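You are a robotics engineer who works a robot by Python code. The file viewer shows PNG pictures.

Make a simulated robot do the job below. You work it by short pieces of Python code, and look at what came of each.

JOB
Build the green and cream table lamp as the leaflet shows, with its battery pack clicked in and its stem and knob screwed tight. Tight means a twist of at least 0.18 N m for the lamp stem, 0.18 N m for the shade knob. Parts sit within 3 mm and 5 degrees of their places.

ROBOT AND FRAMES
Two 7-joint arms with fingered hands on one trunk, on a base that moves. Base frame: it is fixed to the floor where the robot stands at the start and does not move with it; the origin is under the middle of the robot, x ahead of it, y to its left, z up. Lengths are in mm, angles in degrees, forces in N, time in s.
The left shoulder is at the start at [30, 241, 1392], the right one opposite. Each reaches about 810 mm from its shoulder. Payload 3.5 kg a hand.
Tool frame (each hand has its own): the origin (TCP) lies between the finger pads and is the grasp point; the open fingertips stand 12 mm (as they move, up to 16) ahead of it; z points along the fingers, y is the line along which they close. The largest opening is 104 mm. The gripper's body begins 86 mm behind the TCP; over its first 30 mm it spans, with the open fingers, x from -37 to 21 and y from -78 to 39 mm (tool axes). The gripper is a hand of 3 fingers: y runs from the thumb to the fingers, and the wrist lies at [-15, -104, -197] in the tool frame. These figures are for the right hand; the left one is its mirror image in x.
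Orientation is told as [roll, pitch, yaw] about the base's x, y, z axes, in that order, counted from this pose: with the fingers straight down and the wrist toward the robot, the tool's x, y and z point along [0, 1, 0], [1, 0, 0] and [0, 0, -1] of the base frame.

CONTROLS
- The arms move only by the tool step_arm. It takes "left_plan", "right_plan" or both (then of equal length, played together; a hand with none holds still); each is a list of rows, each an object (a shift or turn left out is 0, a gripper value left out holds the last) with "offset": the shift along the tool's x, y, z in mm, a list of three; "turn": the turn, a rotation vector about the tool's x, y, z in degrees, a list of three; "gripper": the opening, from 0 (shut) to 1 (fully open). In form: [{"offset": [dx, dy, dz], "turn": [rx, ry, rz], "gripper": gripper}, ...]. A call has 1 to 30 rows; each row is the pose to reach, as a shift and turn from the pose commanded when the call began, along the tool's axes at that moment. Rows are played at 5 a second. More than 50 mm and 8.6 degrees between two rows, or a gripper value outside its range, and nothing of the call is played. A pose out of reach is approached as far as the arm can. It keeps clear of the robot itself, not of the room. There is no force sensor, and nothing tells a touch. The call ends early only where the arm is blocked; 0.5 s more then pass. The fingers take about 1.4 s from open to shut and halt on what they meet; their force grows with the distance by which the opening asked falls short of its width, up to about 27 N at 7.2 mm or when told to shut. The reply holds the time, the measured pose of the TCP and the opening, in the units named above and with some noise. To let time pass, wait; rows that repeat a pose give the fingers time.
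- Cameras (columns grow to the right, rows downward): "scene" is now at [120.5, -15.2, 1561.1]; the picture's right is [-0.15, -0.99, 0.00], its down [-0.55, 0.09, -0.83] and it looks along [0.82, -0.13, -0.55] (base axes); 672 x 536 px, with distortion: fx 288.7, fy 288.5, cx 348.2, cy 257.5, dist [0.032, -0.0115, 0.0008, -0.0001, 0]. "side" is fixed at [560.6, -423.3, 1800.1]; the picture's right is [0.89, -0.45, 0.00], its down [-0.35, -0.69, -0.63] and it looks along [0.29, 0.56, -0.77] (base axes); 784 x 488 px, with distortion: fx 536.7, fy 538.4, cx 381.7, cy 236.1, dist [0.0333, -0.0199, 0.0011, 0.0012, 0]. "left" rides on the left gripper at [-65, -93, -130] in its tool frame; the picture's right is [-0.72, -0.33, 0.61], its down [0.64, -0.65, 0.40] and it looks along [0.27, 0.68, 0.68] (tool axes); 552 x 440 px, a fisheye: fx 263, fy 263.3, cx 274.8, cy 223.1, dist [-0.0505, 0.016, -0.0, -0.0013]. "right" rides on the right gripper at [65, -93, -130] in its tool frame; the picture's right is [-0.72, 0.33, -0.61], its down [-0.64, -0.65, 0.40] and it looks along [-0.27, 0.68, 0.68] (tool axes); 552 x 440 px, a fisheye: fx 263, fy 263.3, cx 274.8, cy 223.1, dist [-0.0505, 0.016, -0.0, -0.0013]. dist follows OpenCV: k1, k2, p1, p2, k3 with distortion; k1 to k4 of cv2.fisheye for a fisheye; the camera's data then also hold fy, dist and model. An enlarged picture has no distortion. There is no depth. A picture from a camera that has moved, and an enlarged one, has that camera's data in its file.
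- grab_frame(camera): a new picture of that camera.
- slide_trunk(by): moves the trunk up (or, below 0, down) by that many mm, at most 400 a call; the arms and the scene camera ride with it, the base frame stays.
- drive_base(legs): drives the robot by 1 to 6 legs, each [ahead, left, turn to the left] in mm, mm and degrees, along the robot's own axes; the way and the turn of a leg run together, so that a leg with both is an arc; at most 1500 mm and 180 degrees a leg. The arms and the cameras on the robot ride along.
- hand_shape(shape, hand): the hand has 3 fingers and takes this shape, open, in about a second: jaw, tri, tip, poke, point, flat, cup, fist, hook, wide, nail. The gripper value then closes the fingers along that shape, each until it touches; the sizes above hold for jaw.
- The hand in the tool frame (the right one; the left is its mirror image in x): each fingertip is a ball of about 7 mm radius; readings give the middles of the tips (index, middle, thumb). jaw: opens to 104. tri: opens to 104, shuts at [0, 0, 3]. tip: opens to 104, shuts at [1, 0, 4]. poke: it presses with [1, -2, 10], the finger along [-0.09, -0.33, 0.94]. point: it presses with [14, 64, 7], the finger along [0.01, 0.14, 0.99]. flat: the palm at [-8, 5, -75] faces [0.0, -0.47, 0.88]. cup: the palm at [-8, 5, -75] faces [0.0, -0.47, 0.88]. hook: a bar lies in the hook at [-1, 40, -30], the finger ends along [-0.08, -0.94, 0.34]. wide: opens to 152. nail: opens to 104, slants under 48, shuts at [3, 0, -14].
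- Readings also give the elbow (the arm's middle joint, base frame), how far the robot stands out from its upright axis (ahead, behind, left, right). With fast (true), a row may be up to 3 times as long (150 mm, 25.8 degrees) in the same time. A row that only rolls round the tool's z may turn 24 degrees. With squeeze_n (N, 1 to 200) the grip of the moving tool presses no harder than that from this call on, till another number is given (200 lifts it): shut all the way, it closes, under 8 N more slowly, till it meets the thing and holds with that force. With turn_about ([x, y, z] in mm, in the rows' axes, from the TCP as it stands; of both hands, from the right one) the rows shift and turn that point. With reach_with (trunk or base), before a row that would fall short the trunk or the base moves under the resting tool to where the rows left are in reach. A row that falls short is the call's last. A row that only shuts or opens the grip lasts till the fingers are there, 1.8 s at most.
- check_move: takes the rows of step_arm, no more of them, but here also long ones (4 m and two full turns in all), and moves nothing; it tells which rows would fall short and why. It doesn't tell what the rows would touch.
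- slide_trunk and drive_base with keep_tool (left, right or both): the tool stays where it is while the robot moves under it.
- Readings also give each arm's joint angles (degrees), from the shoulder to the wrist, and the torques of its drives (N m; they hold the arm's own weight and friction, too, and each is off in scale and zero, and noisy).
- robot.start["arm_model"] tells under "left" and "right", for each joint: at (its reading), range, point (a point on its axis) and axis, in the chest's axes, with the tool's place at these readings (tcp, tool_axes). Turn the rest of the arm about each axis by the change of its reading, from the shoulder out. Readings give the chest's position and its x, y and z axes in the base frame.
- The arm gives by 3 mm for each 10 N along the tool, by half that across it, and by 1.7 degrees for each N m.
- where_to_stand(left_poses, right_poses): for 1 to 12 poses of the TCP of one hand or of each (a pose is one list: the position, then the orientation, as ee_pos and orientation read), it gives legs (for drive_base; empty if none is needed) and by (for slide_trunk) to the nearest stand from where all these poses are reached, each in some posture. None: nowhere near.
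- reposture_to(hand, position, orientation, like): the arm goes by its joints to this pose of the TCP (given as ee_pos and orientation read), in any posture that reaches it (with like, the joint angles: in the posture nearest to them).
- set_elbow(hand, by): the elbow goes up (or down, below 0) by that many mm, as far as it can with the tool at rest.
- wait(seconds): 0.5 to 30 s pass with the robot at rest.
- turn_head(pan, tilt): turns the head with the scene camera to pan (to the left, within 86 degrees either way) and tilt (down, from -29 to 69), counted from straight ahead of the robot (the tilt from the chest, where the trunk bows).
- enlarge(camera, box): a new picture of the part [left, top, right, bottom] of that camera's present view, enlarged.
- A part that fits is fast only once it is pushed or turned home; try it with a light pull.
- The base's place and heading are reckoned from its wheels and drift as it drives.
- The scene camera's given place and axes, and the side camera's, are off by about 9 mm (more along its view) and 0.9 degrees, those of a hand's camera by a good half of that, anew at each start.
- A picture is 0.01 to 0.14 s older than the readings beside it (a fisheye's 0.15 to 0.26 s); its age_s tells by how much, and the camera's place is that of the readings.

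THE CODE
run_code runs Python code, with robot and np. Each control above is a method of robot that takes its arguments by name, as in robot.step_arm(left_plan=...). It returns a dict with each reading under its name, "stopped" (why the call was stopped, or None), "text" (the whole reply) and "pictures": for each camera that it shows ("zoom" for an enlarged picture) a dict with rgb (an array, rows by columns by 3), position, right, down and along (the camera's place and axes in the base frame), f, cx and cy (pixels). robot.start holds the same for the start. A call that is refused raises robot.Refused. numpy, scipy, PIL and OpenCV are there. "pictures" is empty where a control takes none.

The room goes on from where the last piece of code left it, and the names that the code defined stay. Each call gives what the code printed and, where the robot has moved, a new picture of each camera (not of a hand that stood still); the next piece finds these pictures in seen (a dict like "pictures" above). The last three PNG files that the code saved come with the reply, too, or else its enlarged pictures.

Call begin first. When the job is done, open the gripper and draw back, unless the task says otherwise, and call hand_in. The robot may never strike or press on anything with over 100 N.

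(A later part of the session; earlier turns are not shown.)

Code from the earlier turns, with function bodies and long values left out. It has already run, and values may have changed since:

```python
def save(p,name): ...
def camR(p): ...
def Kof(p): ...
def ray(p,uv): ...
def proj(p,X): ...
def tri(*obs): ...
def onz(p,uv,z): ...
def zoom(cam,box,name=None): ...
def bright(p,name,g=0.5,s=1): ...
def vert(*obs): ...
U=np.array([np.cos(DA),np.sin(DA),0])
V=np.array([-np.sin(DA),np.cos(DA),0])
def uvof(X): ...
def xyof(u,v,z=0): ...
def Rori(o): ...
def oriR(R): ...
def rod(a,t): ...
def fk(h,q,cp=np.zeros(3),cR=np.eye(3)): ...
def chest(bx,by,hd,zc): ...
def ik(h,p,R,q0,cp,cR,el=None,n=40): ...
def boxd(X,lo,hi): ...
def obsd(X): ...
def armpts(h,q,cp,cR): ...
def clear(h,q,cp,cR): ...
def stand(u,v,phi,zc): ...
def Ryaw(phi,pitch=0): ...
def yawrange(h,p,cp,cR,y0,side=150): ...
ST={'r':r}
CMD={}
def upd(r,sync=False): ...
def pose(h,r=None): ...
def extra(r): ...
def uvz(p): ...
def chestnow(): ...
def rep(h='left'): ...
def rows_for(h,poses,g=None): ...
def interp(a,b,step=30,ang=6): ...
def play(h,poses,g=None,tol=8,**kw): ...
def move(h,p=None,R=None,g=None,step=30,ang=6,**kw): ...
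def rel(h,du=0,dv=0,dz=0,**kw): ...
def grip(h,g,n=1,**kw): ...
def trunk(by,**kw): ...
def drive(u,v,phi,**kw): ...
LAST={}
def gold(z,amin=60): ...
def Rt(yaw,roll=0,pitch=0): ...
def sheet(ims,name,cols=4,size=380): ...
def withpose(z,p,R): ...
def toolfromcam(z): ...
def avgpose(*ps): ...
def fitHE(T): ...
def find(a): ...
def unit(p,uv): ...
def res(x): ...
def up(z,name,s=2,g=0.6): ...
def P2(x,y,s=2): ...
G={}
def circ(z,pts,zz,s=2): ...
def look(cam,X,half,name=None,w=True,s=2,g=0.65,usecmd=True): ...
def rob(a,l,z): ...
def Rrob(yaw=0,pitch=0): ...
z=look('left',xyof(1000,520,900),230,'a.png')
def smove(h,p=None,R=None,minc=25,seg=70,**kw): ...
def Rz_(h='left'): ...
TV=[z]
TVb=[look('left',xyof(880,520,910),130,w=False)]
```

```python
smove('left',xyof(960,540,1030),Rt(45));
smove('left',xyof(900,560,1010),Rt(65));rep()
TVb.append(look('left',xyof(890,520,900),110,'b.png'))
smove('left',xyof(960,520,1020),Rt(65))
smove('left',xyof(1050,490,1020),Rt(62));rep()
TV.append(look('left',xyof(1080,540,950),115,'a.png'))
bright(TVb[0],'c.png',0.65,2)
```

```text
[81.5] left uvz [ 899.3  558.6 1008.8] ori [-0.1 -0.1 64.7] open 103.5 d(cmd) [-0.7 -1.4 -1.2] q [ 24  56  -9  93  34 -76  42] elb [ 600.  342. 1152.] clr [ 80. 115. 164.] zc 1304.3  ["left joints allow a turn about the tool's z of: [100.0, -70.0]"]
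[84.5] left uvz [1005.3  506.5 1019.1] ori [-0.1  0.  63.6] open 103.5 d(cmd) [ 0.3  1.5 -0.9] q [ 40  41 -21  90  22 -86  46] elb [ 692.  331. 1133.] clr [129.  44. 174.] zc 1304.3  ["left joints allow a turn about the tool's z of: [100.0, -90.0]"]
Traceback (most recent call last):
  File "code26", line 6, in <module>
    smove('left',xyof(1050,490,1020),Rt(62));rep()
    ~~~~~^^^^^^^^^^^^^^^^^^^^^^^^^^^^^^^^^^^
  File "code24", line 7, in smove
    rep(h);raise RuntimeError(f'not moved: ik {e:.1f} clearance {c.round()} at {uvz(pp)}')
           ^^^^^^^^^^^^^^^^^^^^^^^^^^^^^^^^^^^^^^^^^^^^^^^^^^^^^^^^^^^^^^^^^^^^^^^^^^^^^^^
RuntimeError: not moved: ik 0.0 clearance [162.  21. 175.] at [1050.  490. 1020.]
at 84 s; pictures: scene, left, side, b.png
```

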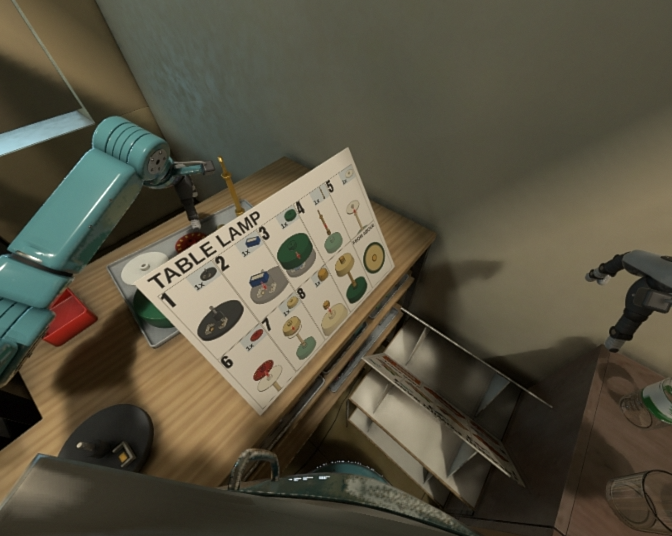

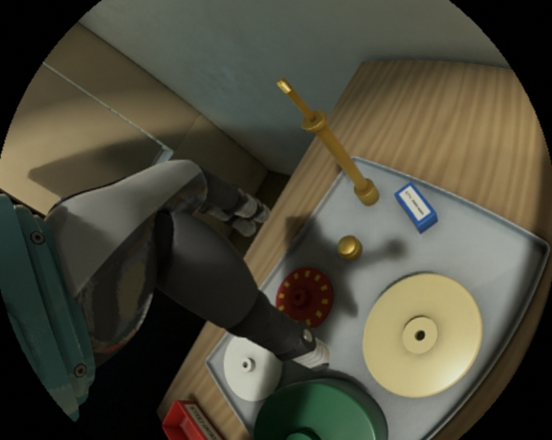

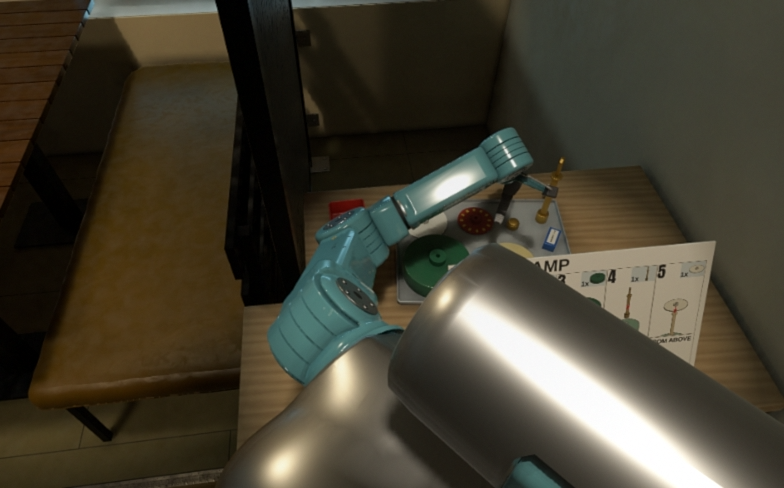

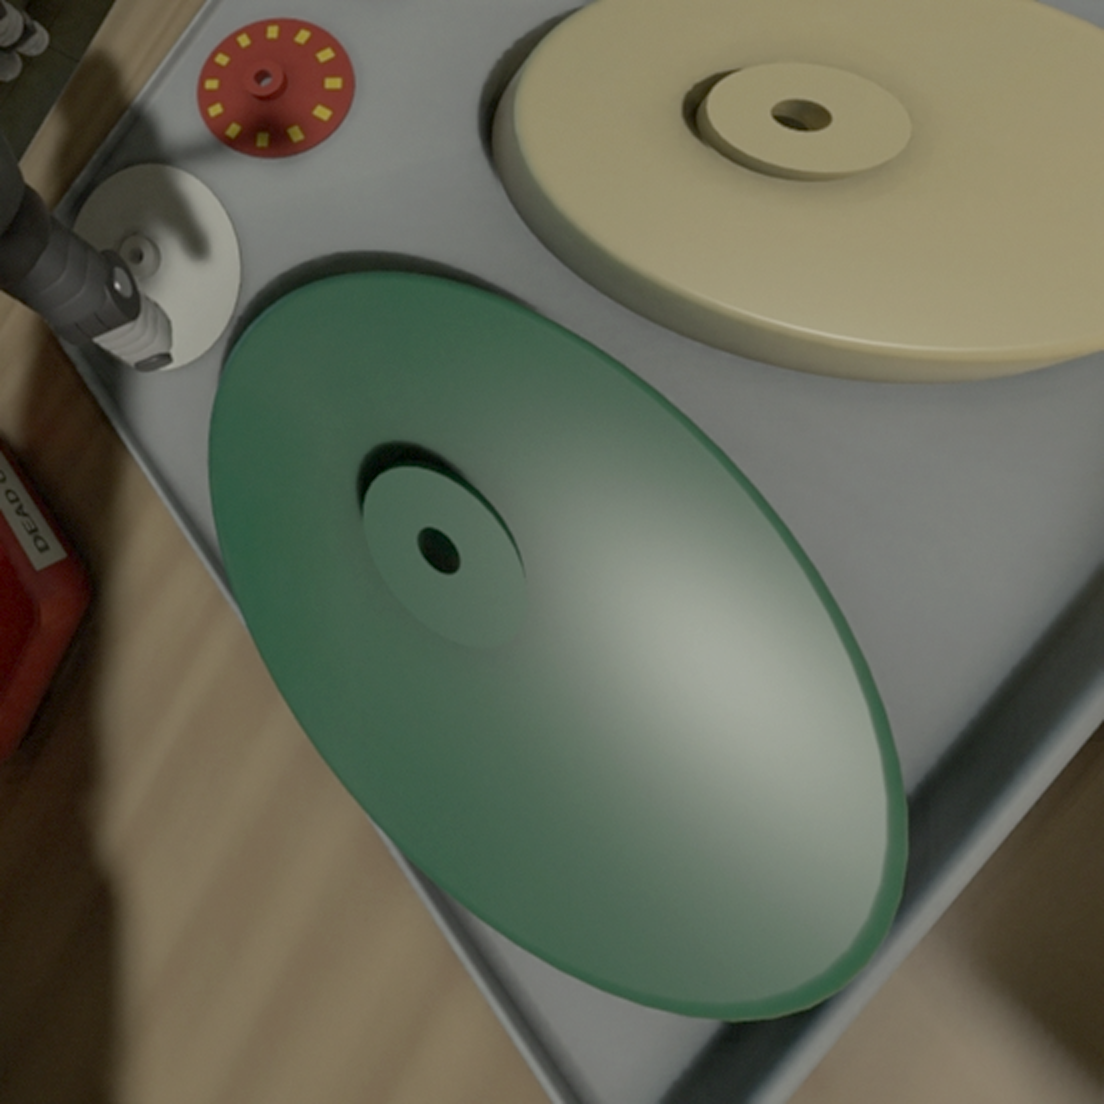

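```python
TV.append(look('left',xyof(1080,540,950),115,'a.png'))
bright(TVb[0],'b.png',0.65,2)
print('leaflet TL',uvz(tri((TV[0]['full'],(378,436)),(seen['scene'],(138,277)))[0]),uvz(onz(seen['scene'],(138,277),1146)),'TR',uvz(tri((TV[0]['full'],(358,107)),(seen['scene'],(347,147)))[0]))
```

```text
leaflet TL [ 836.74  265.21 1152.13] [ 828.6   279.52 1146.  ] TR [1212.87  258.66 1170.58]
at 85 s; pictures: scene, side, a.png, b.png
```

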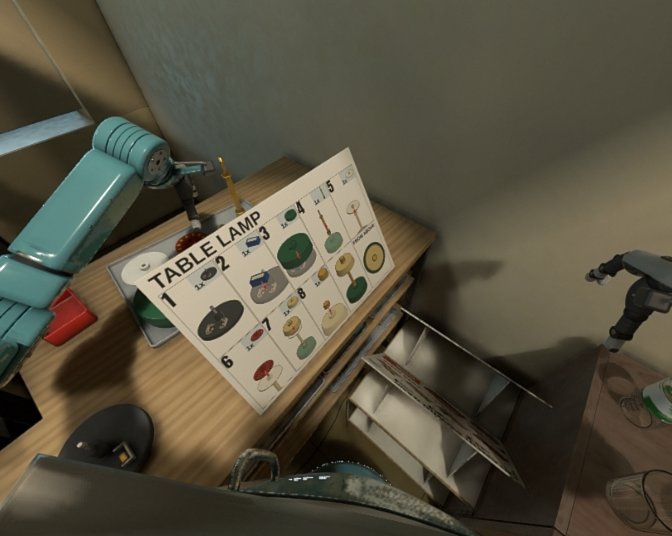

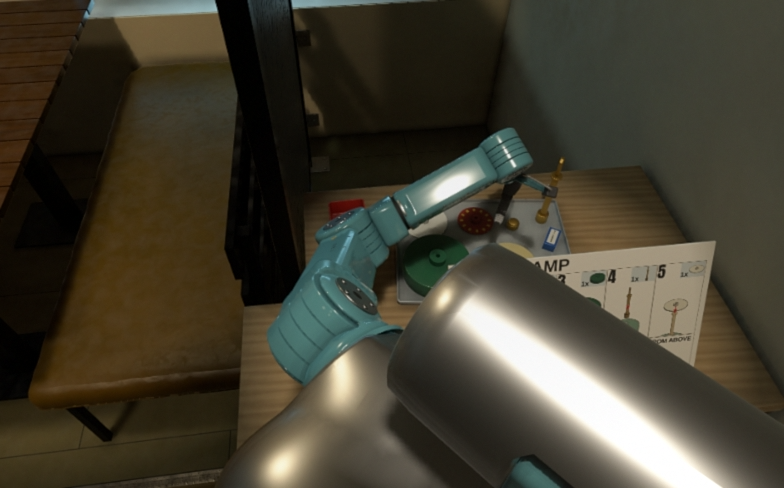

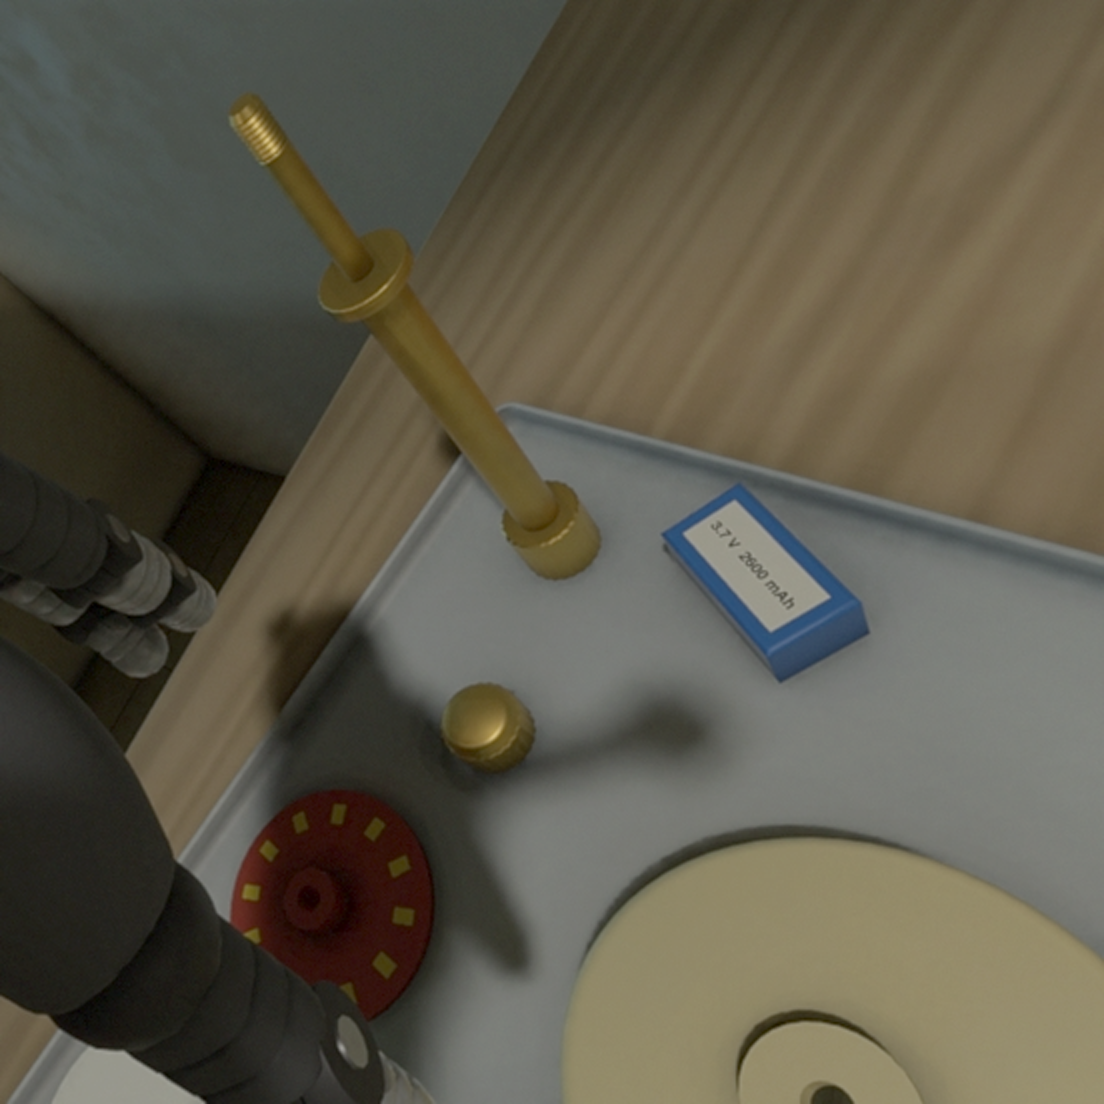

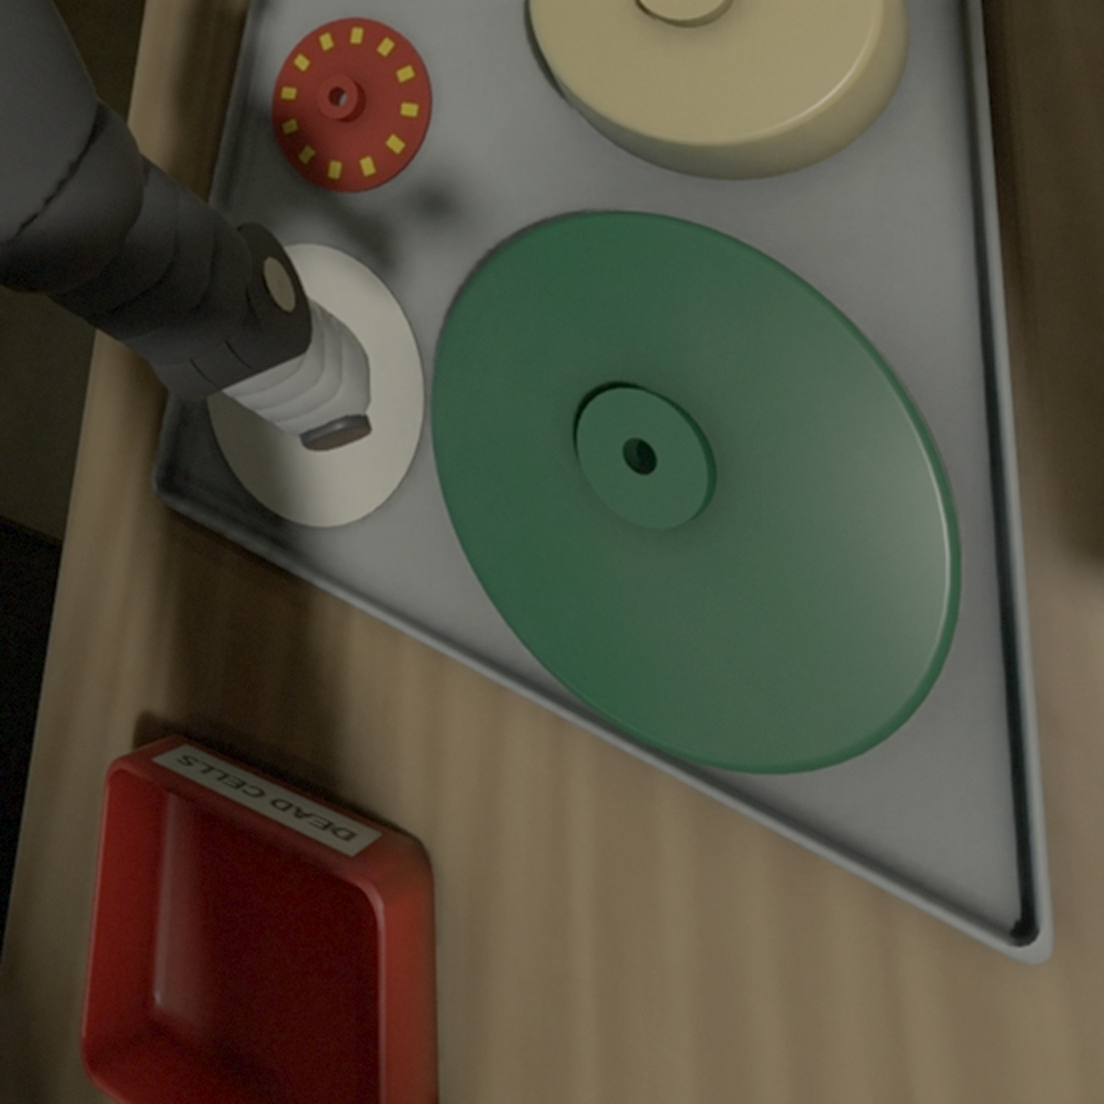

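```python
T0_,T1,T2,T3=TV;B0,B1,B2=TVb
F={'b_farL':[(T0_,(536,146)),(T1,(581,379)),(T2,(384,515)),(T3,(740,485))],
'b_nearL':[(T0_,(517,177)),(T1,(537,446)),(T2,(380,566)),(T3,(662,535))],
'b_nearR':[(T1,(683,497)),(T2,(517,534)),(T3,(768,655))],
'b_farR':[(T1,(732,425)),(T2,(516,480)),(T3,(860,602))],
'b_nearR_bot':[(T0_,(588,221)),(T1,(705,528)),(T2,(529,564)),(T3,(780,681))],
'b_farR_bot':[(T0_,(609,187)),(T1,(751,457)),(T3,(870,632))],
'stemtop':[(T0_,(288,101)),(T1,(103,162)),(T2,(16,335)),(T3,(244,107))],
'collar':[(T1,(211,274)),(T2,(122,444)),(T3,(363,271))],
'knurltop':[(T1,(411,480)),(T2,(299,629)),(T3,(541,513))],
'knobtop':[(T0_,(481,301)),(T1,(447,687)),(T2,(414,744)),(T3,(473,714))],
'red':[(T1,(364,964)),(T2,(479,988)),(T3,(309,898)),(B0,(338,96)),(B1,(312,259)),(B2,(263,78))],
'redLED':[(T1,(481,986)),(T2,(603,1012)),(T3,(403,916)),(B0,(409,109)),(B1,(377,271)),(B2,(333,83))],
'cream':[(T0_,(647,365)),(T1,(923,770)),(T2,(900,543)),(B1,(533,24)),(B2,(801,115))],
'green':[(T0_,(602,718)),(B0,(640,456)),(B1,(938,391)),(B2,(439,550))],
'white':[(T0_,(408,666)),(B1,(435,523)),(B2,(136,255))]}
for k,v in F.items():
    X,e=tri(*[(z,P2(*a)) for z,a in v]);G[k]=X;print(k,uvz(X),e)
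bc=np.mean([G[k] for k in ['b_farL','b_nearL','b_nearR','b_farR']],0);ax=(G['b_farL']+G['b_nearL']-G['b_nearR']-G['b_farR'])/2
print('batt',uvz(bc),np.linalg.norm(ax),np.degrees(np.arctan2(*uvof(ax)[::-1])),np.linalg.norm((G['b_farL']-G['b_nearL']-G['b_nearR']+G['b_farR'])/2))
print('red hub',circ(T2,[(444,988),(480,954),(514,990),(479,1024)],G['red'][2]),'hole',circ(T2,[(463,988),(479,973),(495,988),(479,1004)],G['red'][2]),'disc',circ(T2,[(364,990),(490,867),(640,1005),(400,900),(600,915)],G['redLED'][2]-0.5))
print('cream hub',circ(T1,[(846,770),(925,704),(1007,772),(927,838)],G['cream'][2]),'hole',circ(T1,[(900,770),(923,750),(946,770),(923,790)],G['cream'][2]))
print('green hub',circ(B1,[(818,362),(900,319),(1081,430),(1010,475)],G['green'][2]),'hole',circ(B1,[(903,385),(925,371),(972,399),(950,411)],G['green'][2]))
print('white hub',circ(B1,[(406,512),(426,491),(467,535),(447,557)],G['white'][2]),'disc',circ(B1,[(314,475),(405,380),(615,595),(530,706)],G['redLED'][2]-0.5))
print('collar',circ(T3,[(319,297),(385,229),(405,255),(345,311)],G['collar'][2]),'knurl',circ(T3,[(502,522),(555,482),(578,505),(528,547)],G['knurltop'][2]))
```

```text
b_farL [1150.06  500.29  902.44] [1.49 0.03 0.66 0.91]
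b_nearL [1130.57  513.61  901.93] [1.08 0.18 0.33 1.11]
b_nearR [1102.67  471.92  904.58] [0.29 0.41 0.69]
b_farR [1123.53  459.18  903.2 ] [0.8  0.18 0.76]
b_nearR_bot [1103.24  472.42  884.62] [0.45 0.6  0.28 0.78]
b_farR_bot [1124.12  459.54  882.39] [1.02 0.26 1.  ]
stemtop [1124.84  551.56 1068.76] [1.89 0.24 0.78 1.07]
collar [1124.99  551.72 1022.29] [0.53 0.35 0.2 ]
knurltop [1125.73  551.83  906.64] [0.72 0.27 0.73]
knobtop [1057.63  540.48  898.54] [2.92 0.52 0.89 2.09]
red [978.89 564.81 894.69] [0.47 0.4  0.42 0.39 0.19 0.46]
redLED [979.98 544.26 862.23] [ 0.14 13.6  10.16  0.41 13.42 17.51]
cream [1012.45  417.59  928.05] [1.16 0.56 0.23 0.59 1.46]
green [865.7  438.92 934.97] [0.32 0.65 0.4  0.82]
white [864.78 577.08 892.83] [0.31 0.31 0.41]
batt [1126.71  486.25  903.04] 49.57585868287172 56.68170751150946 24.024449183063084
red hub (array([979.25, 564.87]), np.float64(20.24), np.float64(0.06)) hole (array([979.16, 564.7 ]), np.float64(9.11), np.float64(0.05)) disc (array([986.94, 568.38]), np.float64(86.64), np.float64(0.43))
cream hub (array([1011.88,  417.34]), np.float64(30.06), np.float64(0.05)) hole (array([1011.89,  417.57]), np.float64(8.79), np.float64(0.08))
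green hub (array([865.81, 438.75]), np.float64(34.17), np.float64(0.01)) hole (array([865.86, 438.66]), np.float64(9.01), np.float64(0.07))
white hub (array([865.04, 576.81]), np.float64(20.86), np.float64(0.05)) disc (array([862.94, 580.93]), np.float64(111.06), np.float64(0.03))
collar (array([1125.5 ,  552.67]), np.float64(23.6), np.float64(0.02)) knurl (array([1126. ,  552.7]), np.float64(24.71), np.float64(0.13))
at 85 s; pictures: none, as the robot has not moved
```

```python
def elbow(h,by):
    r=upd(robot.set_elbow(hand=h,by=float(by)));rep(h)
elbow('left',100)
yb=56.7;Rb=Rt(yb);pb=bc-2.5*Rb[:,0]
cp,cR=chestnow();q=np.array(ST['r']['left_joint angles'])
for p in [xyof(1060,480,1000),xyof(1110,450,980),pb-20*Rb[:,0]+[0,0,30],pb]:
    q,e=ik('left',p,Rb,q,cp,cR);print(uvz(p),q.round(),round(e,1),clear('left',q,cp,cR).round(),uvz(fk('left',q,cp,cR)[2][3]))
print('rim',uvz(onz(T3,P2(800,478),893)),uvz(onz(T3,P2(600,425),893)),uvz(onz(T1,P2(600,366),893)))
```

```text
[86.6] left uvz [1005.3  506.1 1019. ] ori [-0.2  0.  63.6] open 103.5 d(cmd) [ 0.3  1.1 -1. ] q [ 67  59 -69  90  43 -72  68] elb [ 667.  381. 1236.] clr [ 78.  85. 174.] zc 1305.1  
[1060.  480. 1000.] [ 68.  50. -71.  82.  41. -68.  64.] 0.1 [117.  60. 155.] [ 712.43  371.61 1218.97]
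[1110.  450.  980.] [ 68.  39. -72.  74.  38. -68.  66.] 0.1 [169.  40. 135.] [ 762.14  351.3  1205.57]
[1145.51  473.9   933.04] [ 68.  27. -73.  48.  39. -56.  58.] 0.0 [231.  -0.  88.] [ 814.01  316.67 1192.43]
[1128.8   484.88  903.04] [ 66.  28. -73.  46.  38. -51.  58.] 0.0 [225.  -7.  58.] [ 806.    316.05 1180.32]
rim [1161.11  490.94  893.  ] [1169.02  557.84  893.  ] [1159.76  497.94  893.  ]
at 87 s; pictures: scene, side
```

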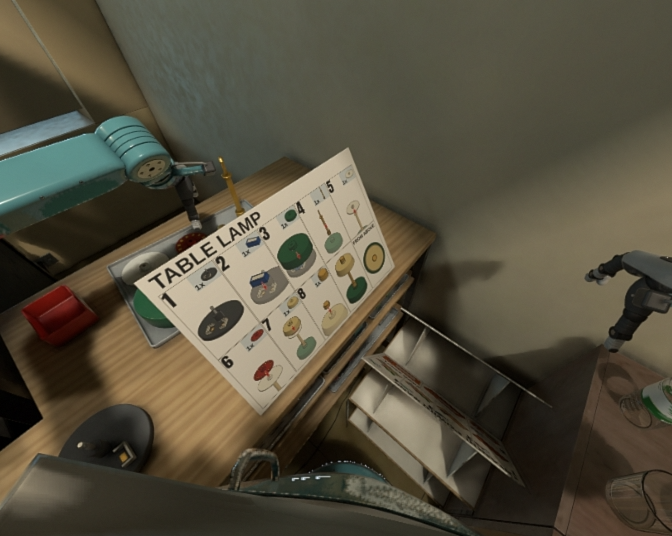

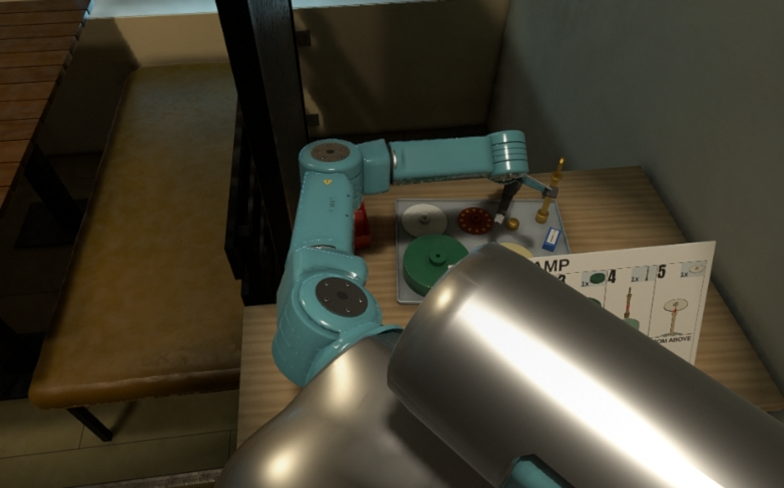

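```python
def obsd(X):
    W=np.c_[X@U,X@V,X[:,2]]
    db=boxd(W,[480,480,0],[575,1500,1600])
    a=np.array([120,885.]);b=np.array([276,1150.]);t=np.clip(((W[:,1:]-a)@(b-a))/((b-a)@(b-a)),0,1)
    d2=np.linalg.norm(W[:,1:]-(a+t[:,None]*(b-a)),axis=1);du=np.maximum(np.maximum(828-W[:,0],W[:,0]-1255),0)
    dl=np.minimum(np.hypot(d2,du),boxd(W,[825,200,880],[1252,320,900]))
    dd=boxd(W,[465,92,400],[1410,705,880])
    return db,dl,dd
def scan(p,R,cp,cR):
    sh=cp+cR@[20,240,0];w=p+R@[15,-104,-197];a=(w-sh)/np.linalg.norm(w-sh);l=np.cross([0,0,1],a);l/=np.linalg.norm(l);up_=np.cross(a,l)
    out=[];q=np.array([68,50,-71,82,41,-68,64.])
    for s in [0,20,40,60,80]:
        el=(sh+w)/2+130*(np.cos(np.radians(s))*l+np.sin(np.radians(s))*up_)
        q,e=ik('left',p,R,q,cp,cR,el,n=50);out.append(f"{s}: e{e:.0f} z{fk('left',q,cp,cR)[2][3][2]:.0f} {clear('left',q,cp,cR)[:2].round()}")
    print('   ',' | '.join(out),q.round())
for st in [(736,-144,30.3,1305),(736,-144,30.3,1260),(760,-135,25,1305),(720,-135,15,1305),(720,-135,10,1340)]:
    print(st);scan(pb,Rb,*stand(*st))
```

```text
(736, -144, 30.3, 1305)
    0: e0 z1198 [228.   8.] | 20: e0 z1225 [236.  29.] | 40: e0 z1248 [251.  35.] | 60: e0 z1262 [265.  36.] | 80: e0 z1262 [265.  36.] [  90.   20. -147.   45.   87.  -28.   76.]
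(736, -144, 30.3, 1260)
    0: e0 z1176 [200.  15.] | 20: e0 z1214 [211.  30.] | 40: e0 z1247 [233.  47.] | 60: e0 z1264 [249.  46.] | 80: e0 z1264 [249.  46.] [ 101.   25. -147.   59.   80.  -31.   82.]
(760, -135, 25, 1305)
    0: e0 z1197 [194.  33.] | 20: e0 z1239 [209.  57.] | 40: e0 z1277 [236.  65.] | 60: e0 z1294 [254.  63.] | 80: e0 z1294 [254.  63.] [  97.   34. -147.   67.   62.  -31.   99.]
(720, -135, 15, 1305)
    0: e0 z1197 [189.  38.] | 20: e0 z1241 [206.  62.] | 40: e0 z1280 [233.  69.] | 60: e0 z1296 [249.  66.] | 80: e0 z1296 [249.  66.] [  98.   45. -147.   69.   59.  -32.  101.]
(720, -135, 10, 1340)
    0: e0 z1214 [198.  46.] | 20: e0 z1255 [215.  68.] | 40: e0 z1291 [243.  69.] | 60: e0 z1310 [263.  66.] | 80: e0 z1310 [263.  66.] [  91.   49. -147.   67.   53.  -30.  108.]
at 87 s; pictures: none, as the robot has not moved
```

```python
smove('left',xyof(1010,505,1030),Rt(57))
drive(733,-141,18,keep_tool='left');rep();rep('right')
elbow('left',40)
z1=look('left',xyof(1080,540,950),115,'a.png')
```

```text
base [ 730.94 -137.27] 18.1 None []
[89.8] left uvz [1012.6  504.5 1028.2] ori [-0.1 -0.1 56.6] open 103.5 d(cmd) [0. 0. 0.] q [ 59  82 -66 102  48 -64  69] elb [ 669.  405. 1277.] clr [ 61.  92. 184.] zc 1305.7  
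[89.8] right uvz [1214.8 -327.6 1065.8] ori [0.3 0.  7.8] open 103.8 d(cmd) [0. 0. 0.] q [  14   42    2  136   33 -103   36] elb [ 971. -526. 1089.] clr [818. 474. 453.] zc 1305.7  
[92.0] left uvz [1013.6  504.8 1029.9] ori [-0.3 -0.3 56.6] open 103.5 d(cmd) [1.1 0.3 1.7] q [ 105   81 -119  101   51  -57   75] elb [ 679.  406. 1311.] clr [ 68.  89. 185.] zc 1312.3
at 92 s; pictures: scene, right, left, side, a.png
```

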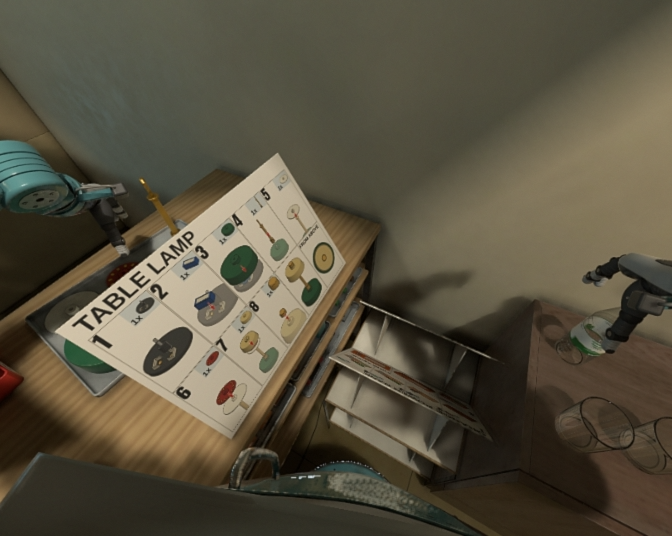

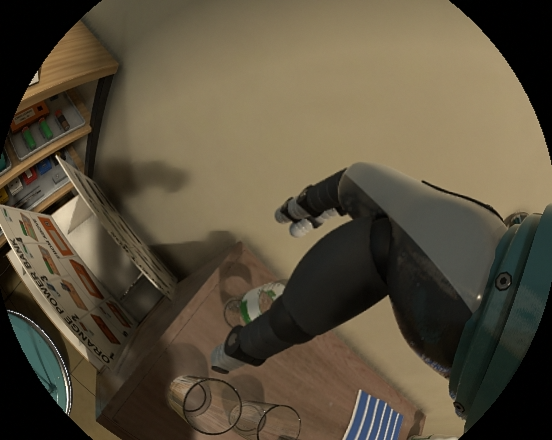

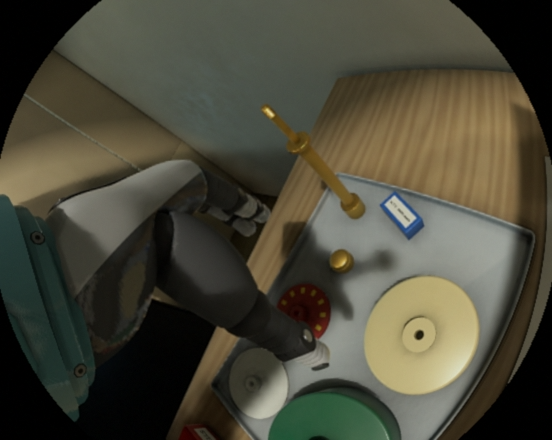

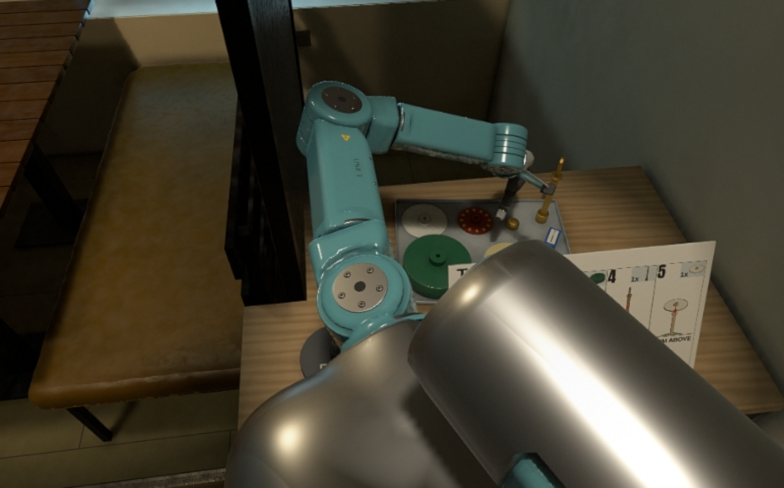

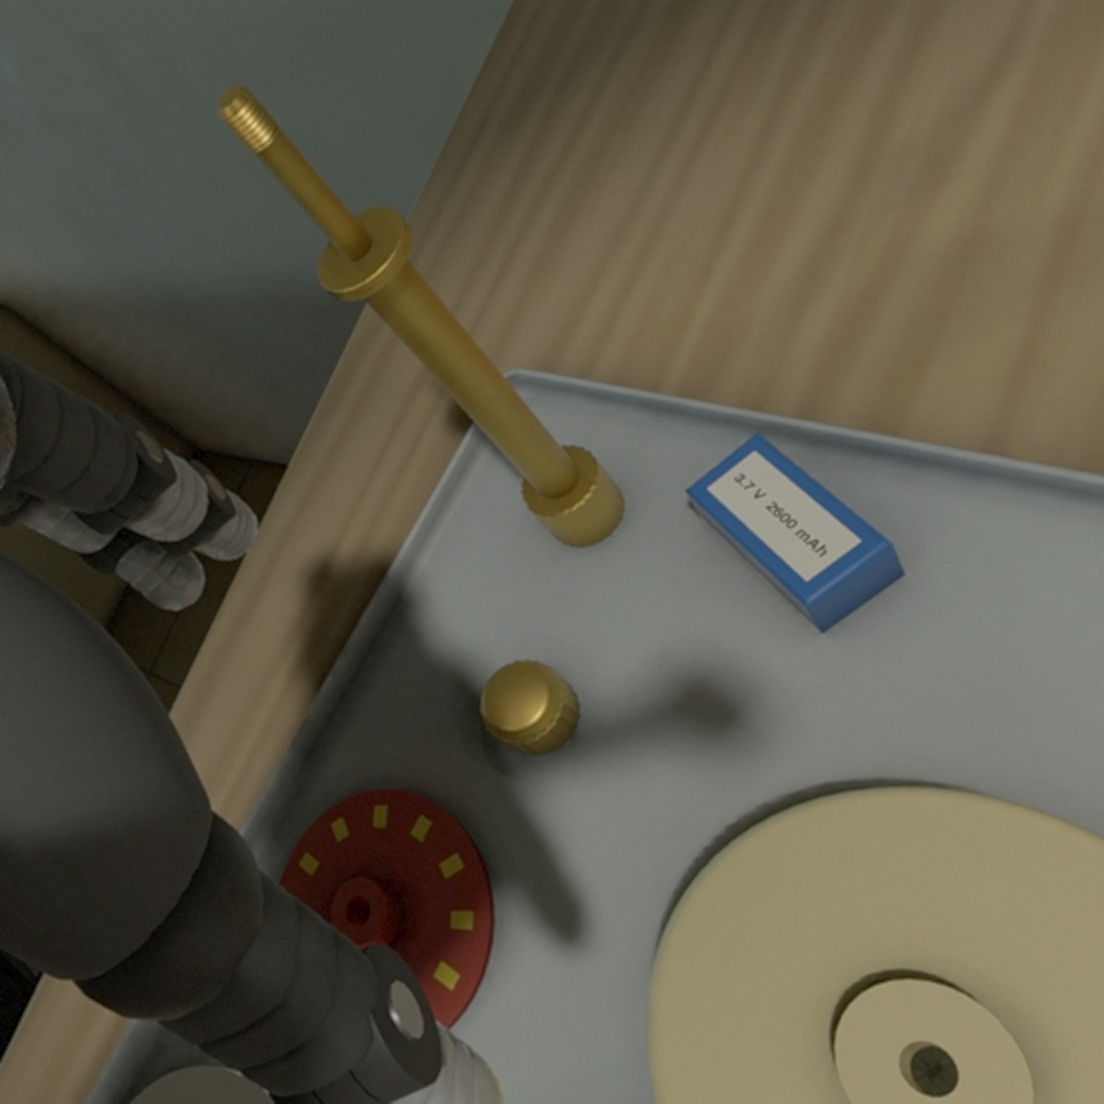

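```python
def batt(z,pts,zz=903):
    c=[onz(z,P2(*a),zz) for a in pts];bc=np.mean(c,0);ax=(c[0]+c[1]-c[2]-c[3])/2
    y=np.degrees(np.arctan2(*uvof(ax)[::-1]));print('batt',uvz(bc),round(np.linalg.norm(ax),2),round(y,2),np.linalg.norm((c[0]-c[1]-c[2]+c[3])/2).round(2));return bc,y
bc,yb=batt(z1,[(757,434),(686,491),(809,604),(893,544)])
print('stem',uvz(onz(z1,P2(362,249),1022.3)),uvz(onz(z1,P2(562,481),906.6)))
Rb=Rt(yb);pb=bc-2.5*Rb[:,0]
grip('left',0.64)
smove('left',xyof(1075,455,1005),Rb);rep()
smove('left',pb-18*Rb[:,0]-15*Rb[:,1]+[0,0,50],Rb,seg=40);rep()
z2=look('left',bc+[0,0,20],70,'a.png')
```

```text
batt [1125.96  486.9   903.  ] 49.34 57.69 24.14
stem [1124.1   551.42 1022.3 ] [1124.56  551.39  906.6 ]
[95.6] left uvz [1074.3  452.5 1005.2] ori [-0.1 -0.1 57.7] open 66.5 d(cmd) [-0.7 -2.5  0.2] q [  99   67 -118   98   48  -60   89] elb [ 748.  402. 1311.] clr [133.  41. 160.] zc 1312.6  ["left joints allow a turn about the tool's z of: [40.0, -110.0]"]
[97.9] left uvz [1135.7  462.7  952.6] ori [ 0.   0.1 57.7] open 66.5 d(cmd) [ 0.4 -0.5 -0.4] q [  89   52 -117   76   51  -51   89] elb [ 823.  377. 1285.] clr [209.  57. 108.] zc 1315.8  ["left joints allow a turn about the tool's z of: [30.0, -70.0]"]
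at 98 s; pictures: scene, left, side, a.png
```

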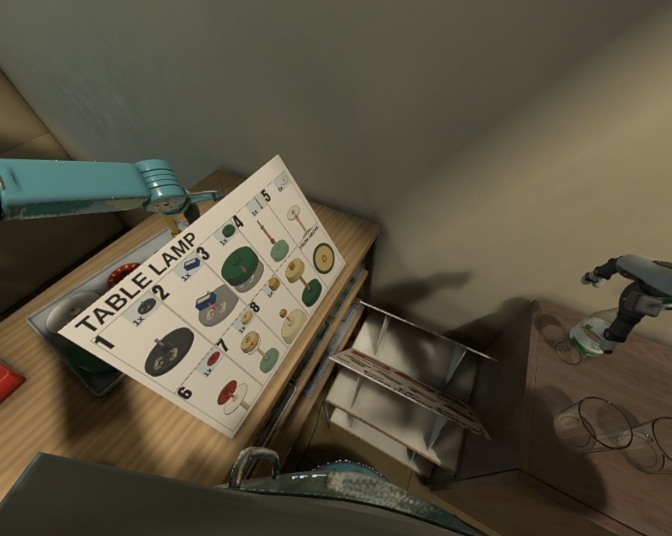

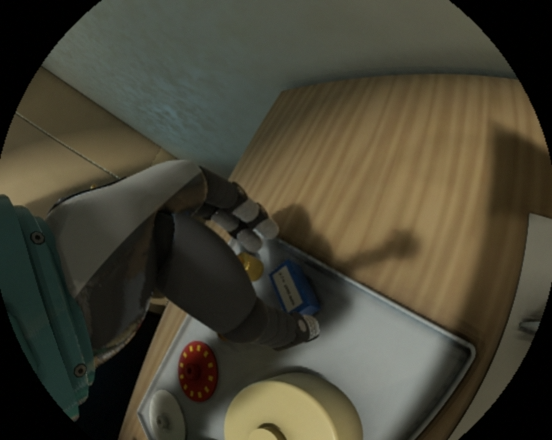

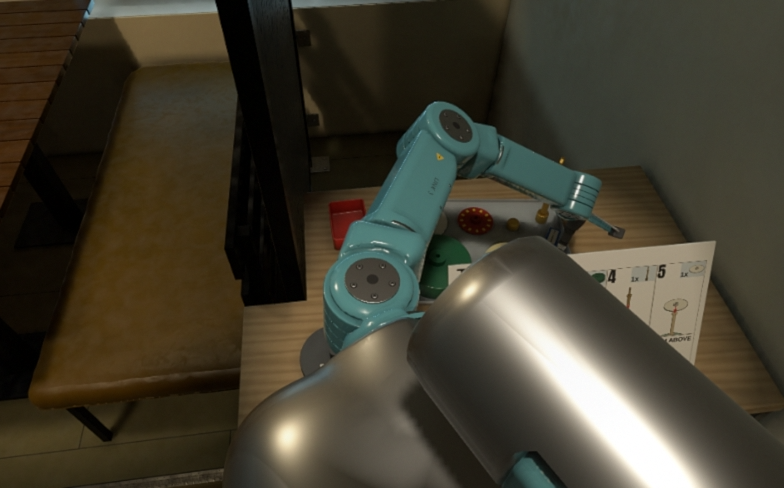

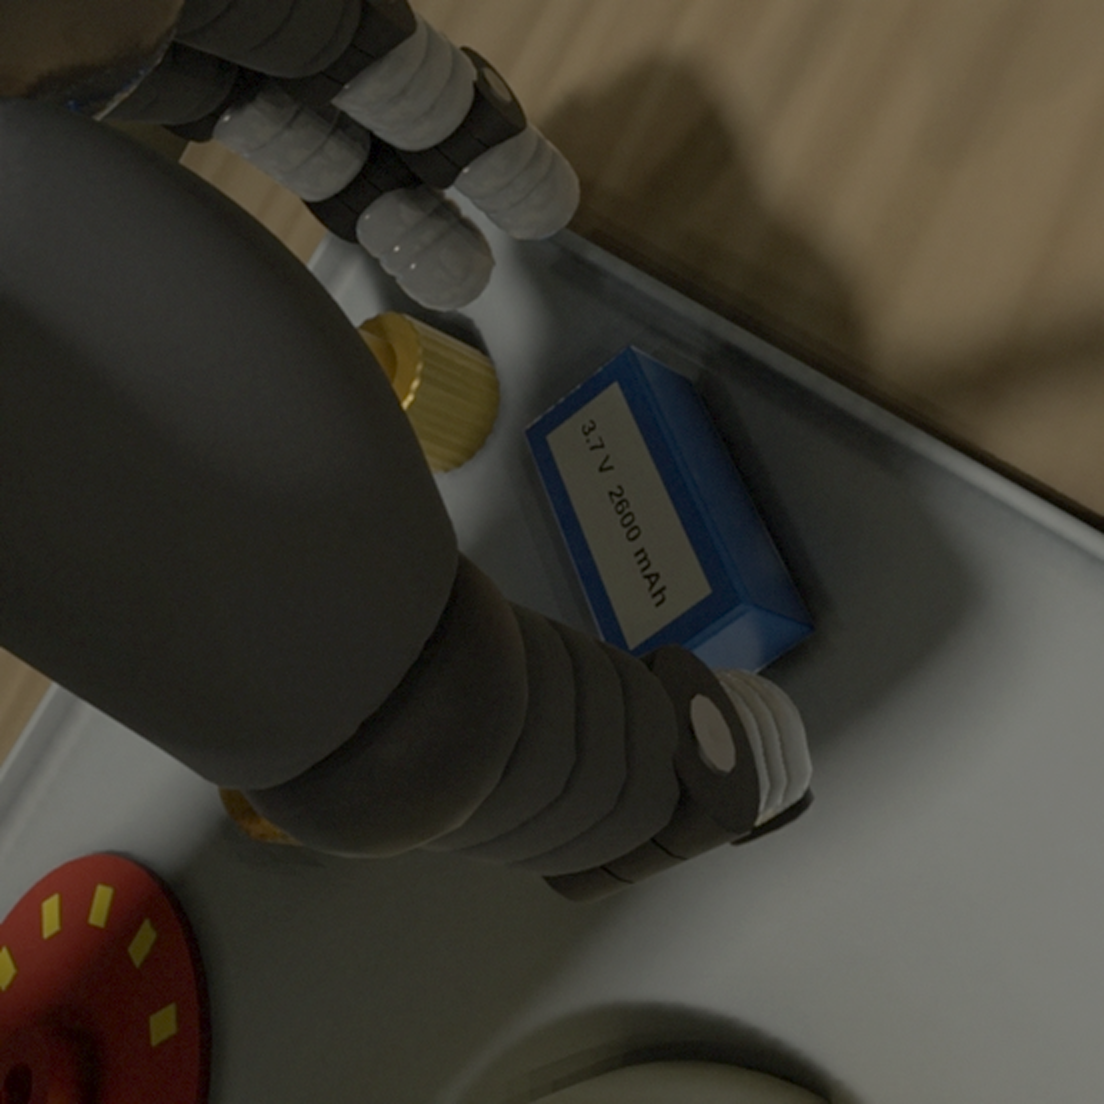

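```python
for a in [(632,347),(526,429),(746,601)]: print(uvz(onz(z2,P2(*a),903)))
for a in [(757,434),(686,491),(893,544)]: print(uvz(onz(z1,P2(*a),903)))
print(uvz(tri((z2,P2(632,347)),(z1,P2(757,434)))[0]),uvz(tri((z2,P2(746,601)),(z1,P2(893,544)))[0]),uvz(tri((z2,P2(813,630)),(z1,P2(904,573)))[0]))
def tips(z,h='left',r=None):
    p,R=z['tool'] if h=='left' and 'tool' in z else pose(h);return np.array([p+R@t for t in np.array((r or ST['r'])[h+'_fingertips'])])
print(ST['r']['left_fingertips'],proj(z2,tips(z2))*2)
pb=bc-2.5*Rb[:,0];pb[2]=902
smove('left',pb-6*Rb[:,0]+[0,0,22],Rb,step=10);rep()
smove('left',pb,Rb,step=6);rep()
z3=look('left',bc+[0,0,20],70,'a.png')
```

```text
[1150.25  501.28  903.  ]
[1130.02  514.86  903.  ]
[1123.38  461.54  903.  ]
[1149.41  501.2   903.  ]
[1128.88  514.29  903.  ]
[1122.75  459.43  903.  ]
[1150.16  501.87  901.98] [1123.    459.99  903.95] [1122.97  459.77  885.01]
[[-6.3, 39.9, 3.8], [11.3, 41.0, 3.1], [-0.4, -40.9, 3.4]] [[522.37 186.99]
 [429.88 256.38]
 [723.25 745.41]]
[99.6] left uvz [1133.6  482.9  925.3] ori [-0.2  0.  57.6] open 66.5 d(cmd) [0.5 0.6 1.3] q [  84   50 -116   69   52  -45   87] elb [ 828.  372. 1271.] clr [217.  68.  80.] zc 1315.9  ["left joints allow a turn about the tool's z of: [30.0, -60.0]"]
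[100.7] left uvz [1128.8  485.   904.7] ori [-0.3 -0.4 57.6] open 66.2 d(cmd) [ 0.7 -0.5  2.7] q [  83   49 -119   66   50  -42   90] elb [ 832.  369. 1259.] clr [223.  65.  60.] zc 1313.1  ["left joints allow a turn about the tool's z of: [30.0, -50.0]"]
at 101 s; pictures: scene, left, side, a.png
```

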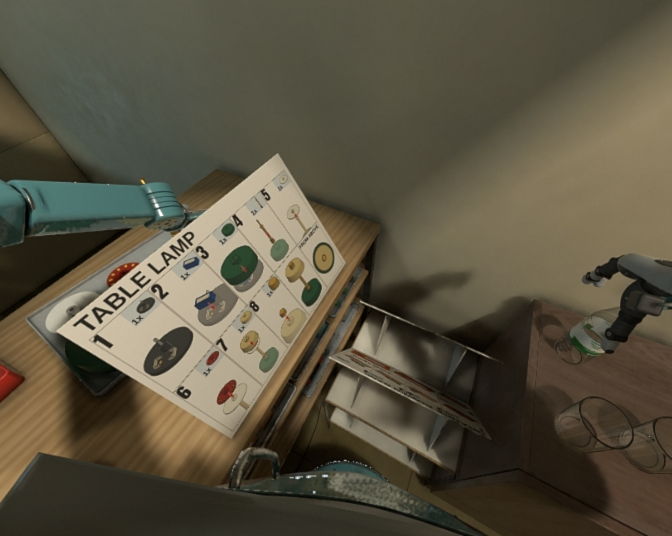

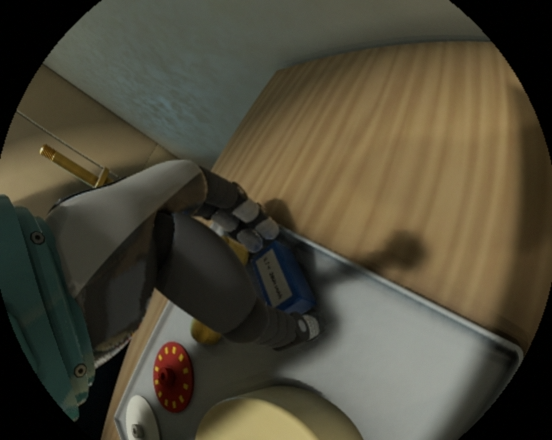

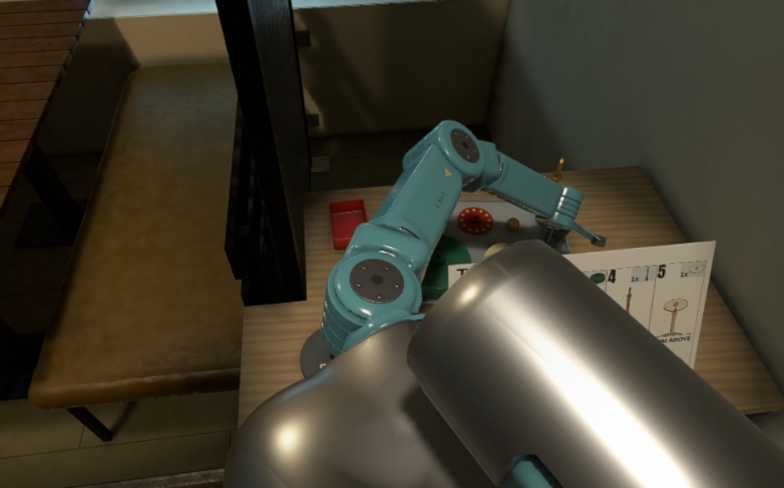

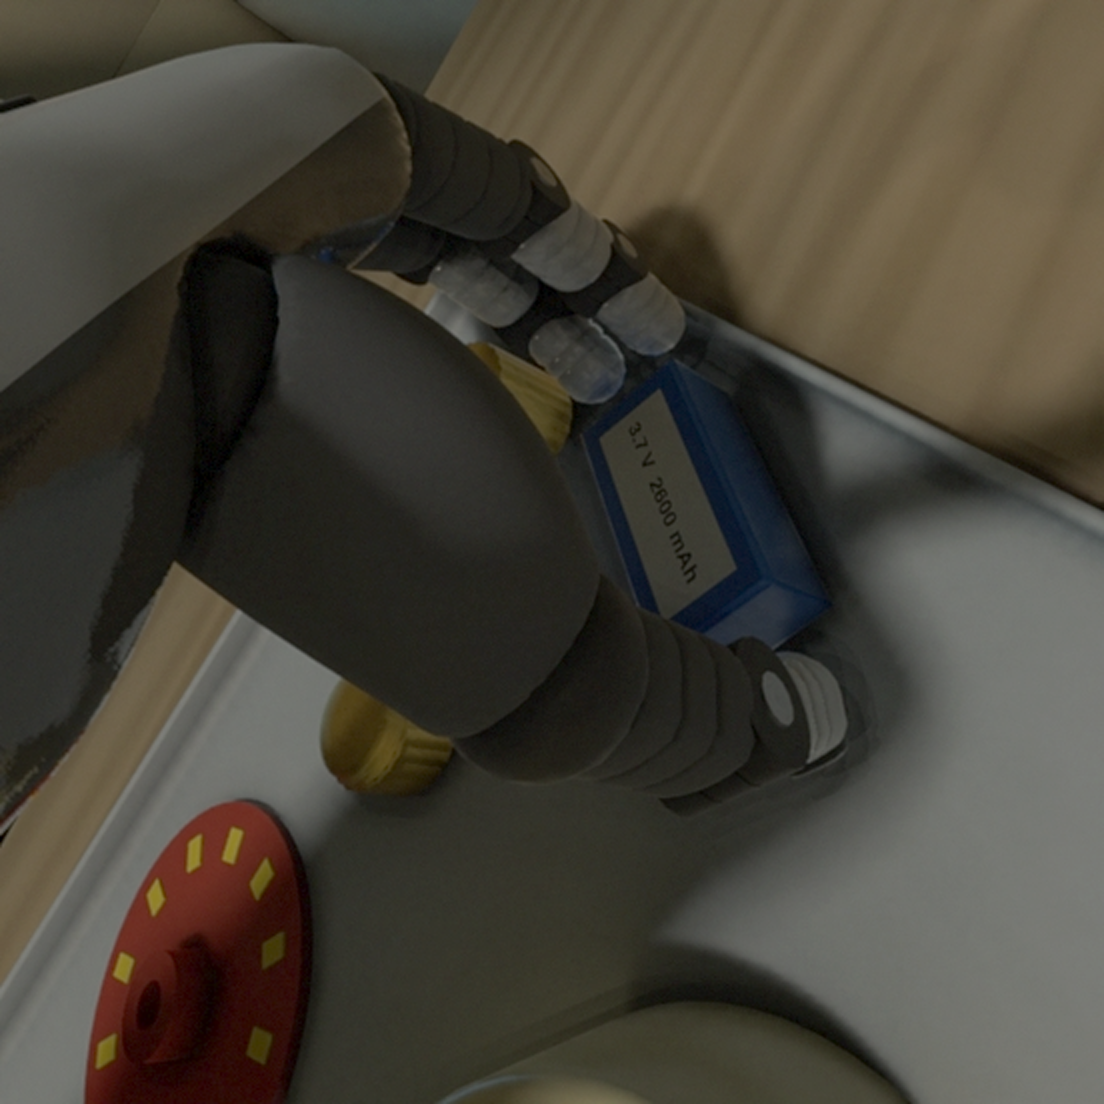

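```python
rep();print(ST['r']['left_joint torques'])
grip('left',0.56,2);upd(robot.wait(seconds=0.5));rep();print(ST['r']['left_joint torques'],ST['r']['left_fingertips'])
z3=look('left',bc+[0,0,0],45,'a.png')
p,R=z3['tool'];print(uvz(p))
for a in [(666,362),(582,433),(762,582)]: pass
```

```text
[101.2] left uvz [1128.8  485.2  904.6] ori [-0.3 -0.5 57.6] open 66.1 d(cmd) [ 0.7 -0.4  2.6] q [  83   49 -119   67   50  -42   90] elb [ 831.  370. 1261.] clr [222.  65.  60.] zc 1313.0  
[9.73, 1.93, 2.87, -0.63, -0.09, -0.18, 0.05]
[103.0] left uvz [1126.7  485.6  901.9] ori [ 0.   0.  57.6] open 58.3 d(cmd) [-1.4  0.1 -0.1] q [  83   49 -119   66   51  -42   89] elb [ 834.  366. 1259.] clr [223.  64.  58.] zc 1313.9  
[12.71, 1.38, 4.5, -1.03, -0.42, 0.03, 0.07] [[-6.2, 35.7, 3.7], [11.5, 38.1, 4.2], [0.7, -36.8, 3.2]]
[1127.85  485.28  902.05]
at 104 s; pictures: scene, left, side, a.png
```

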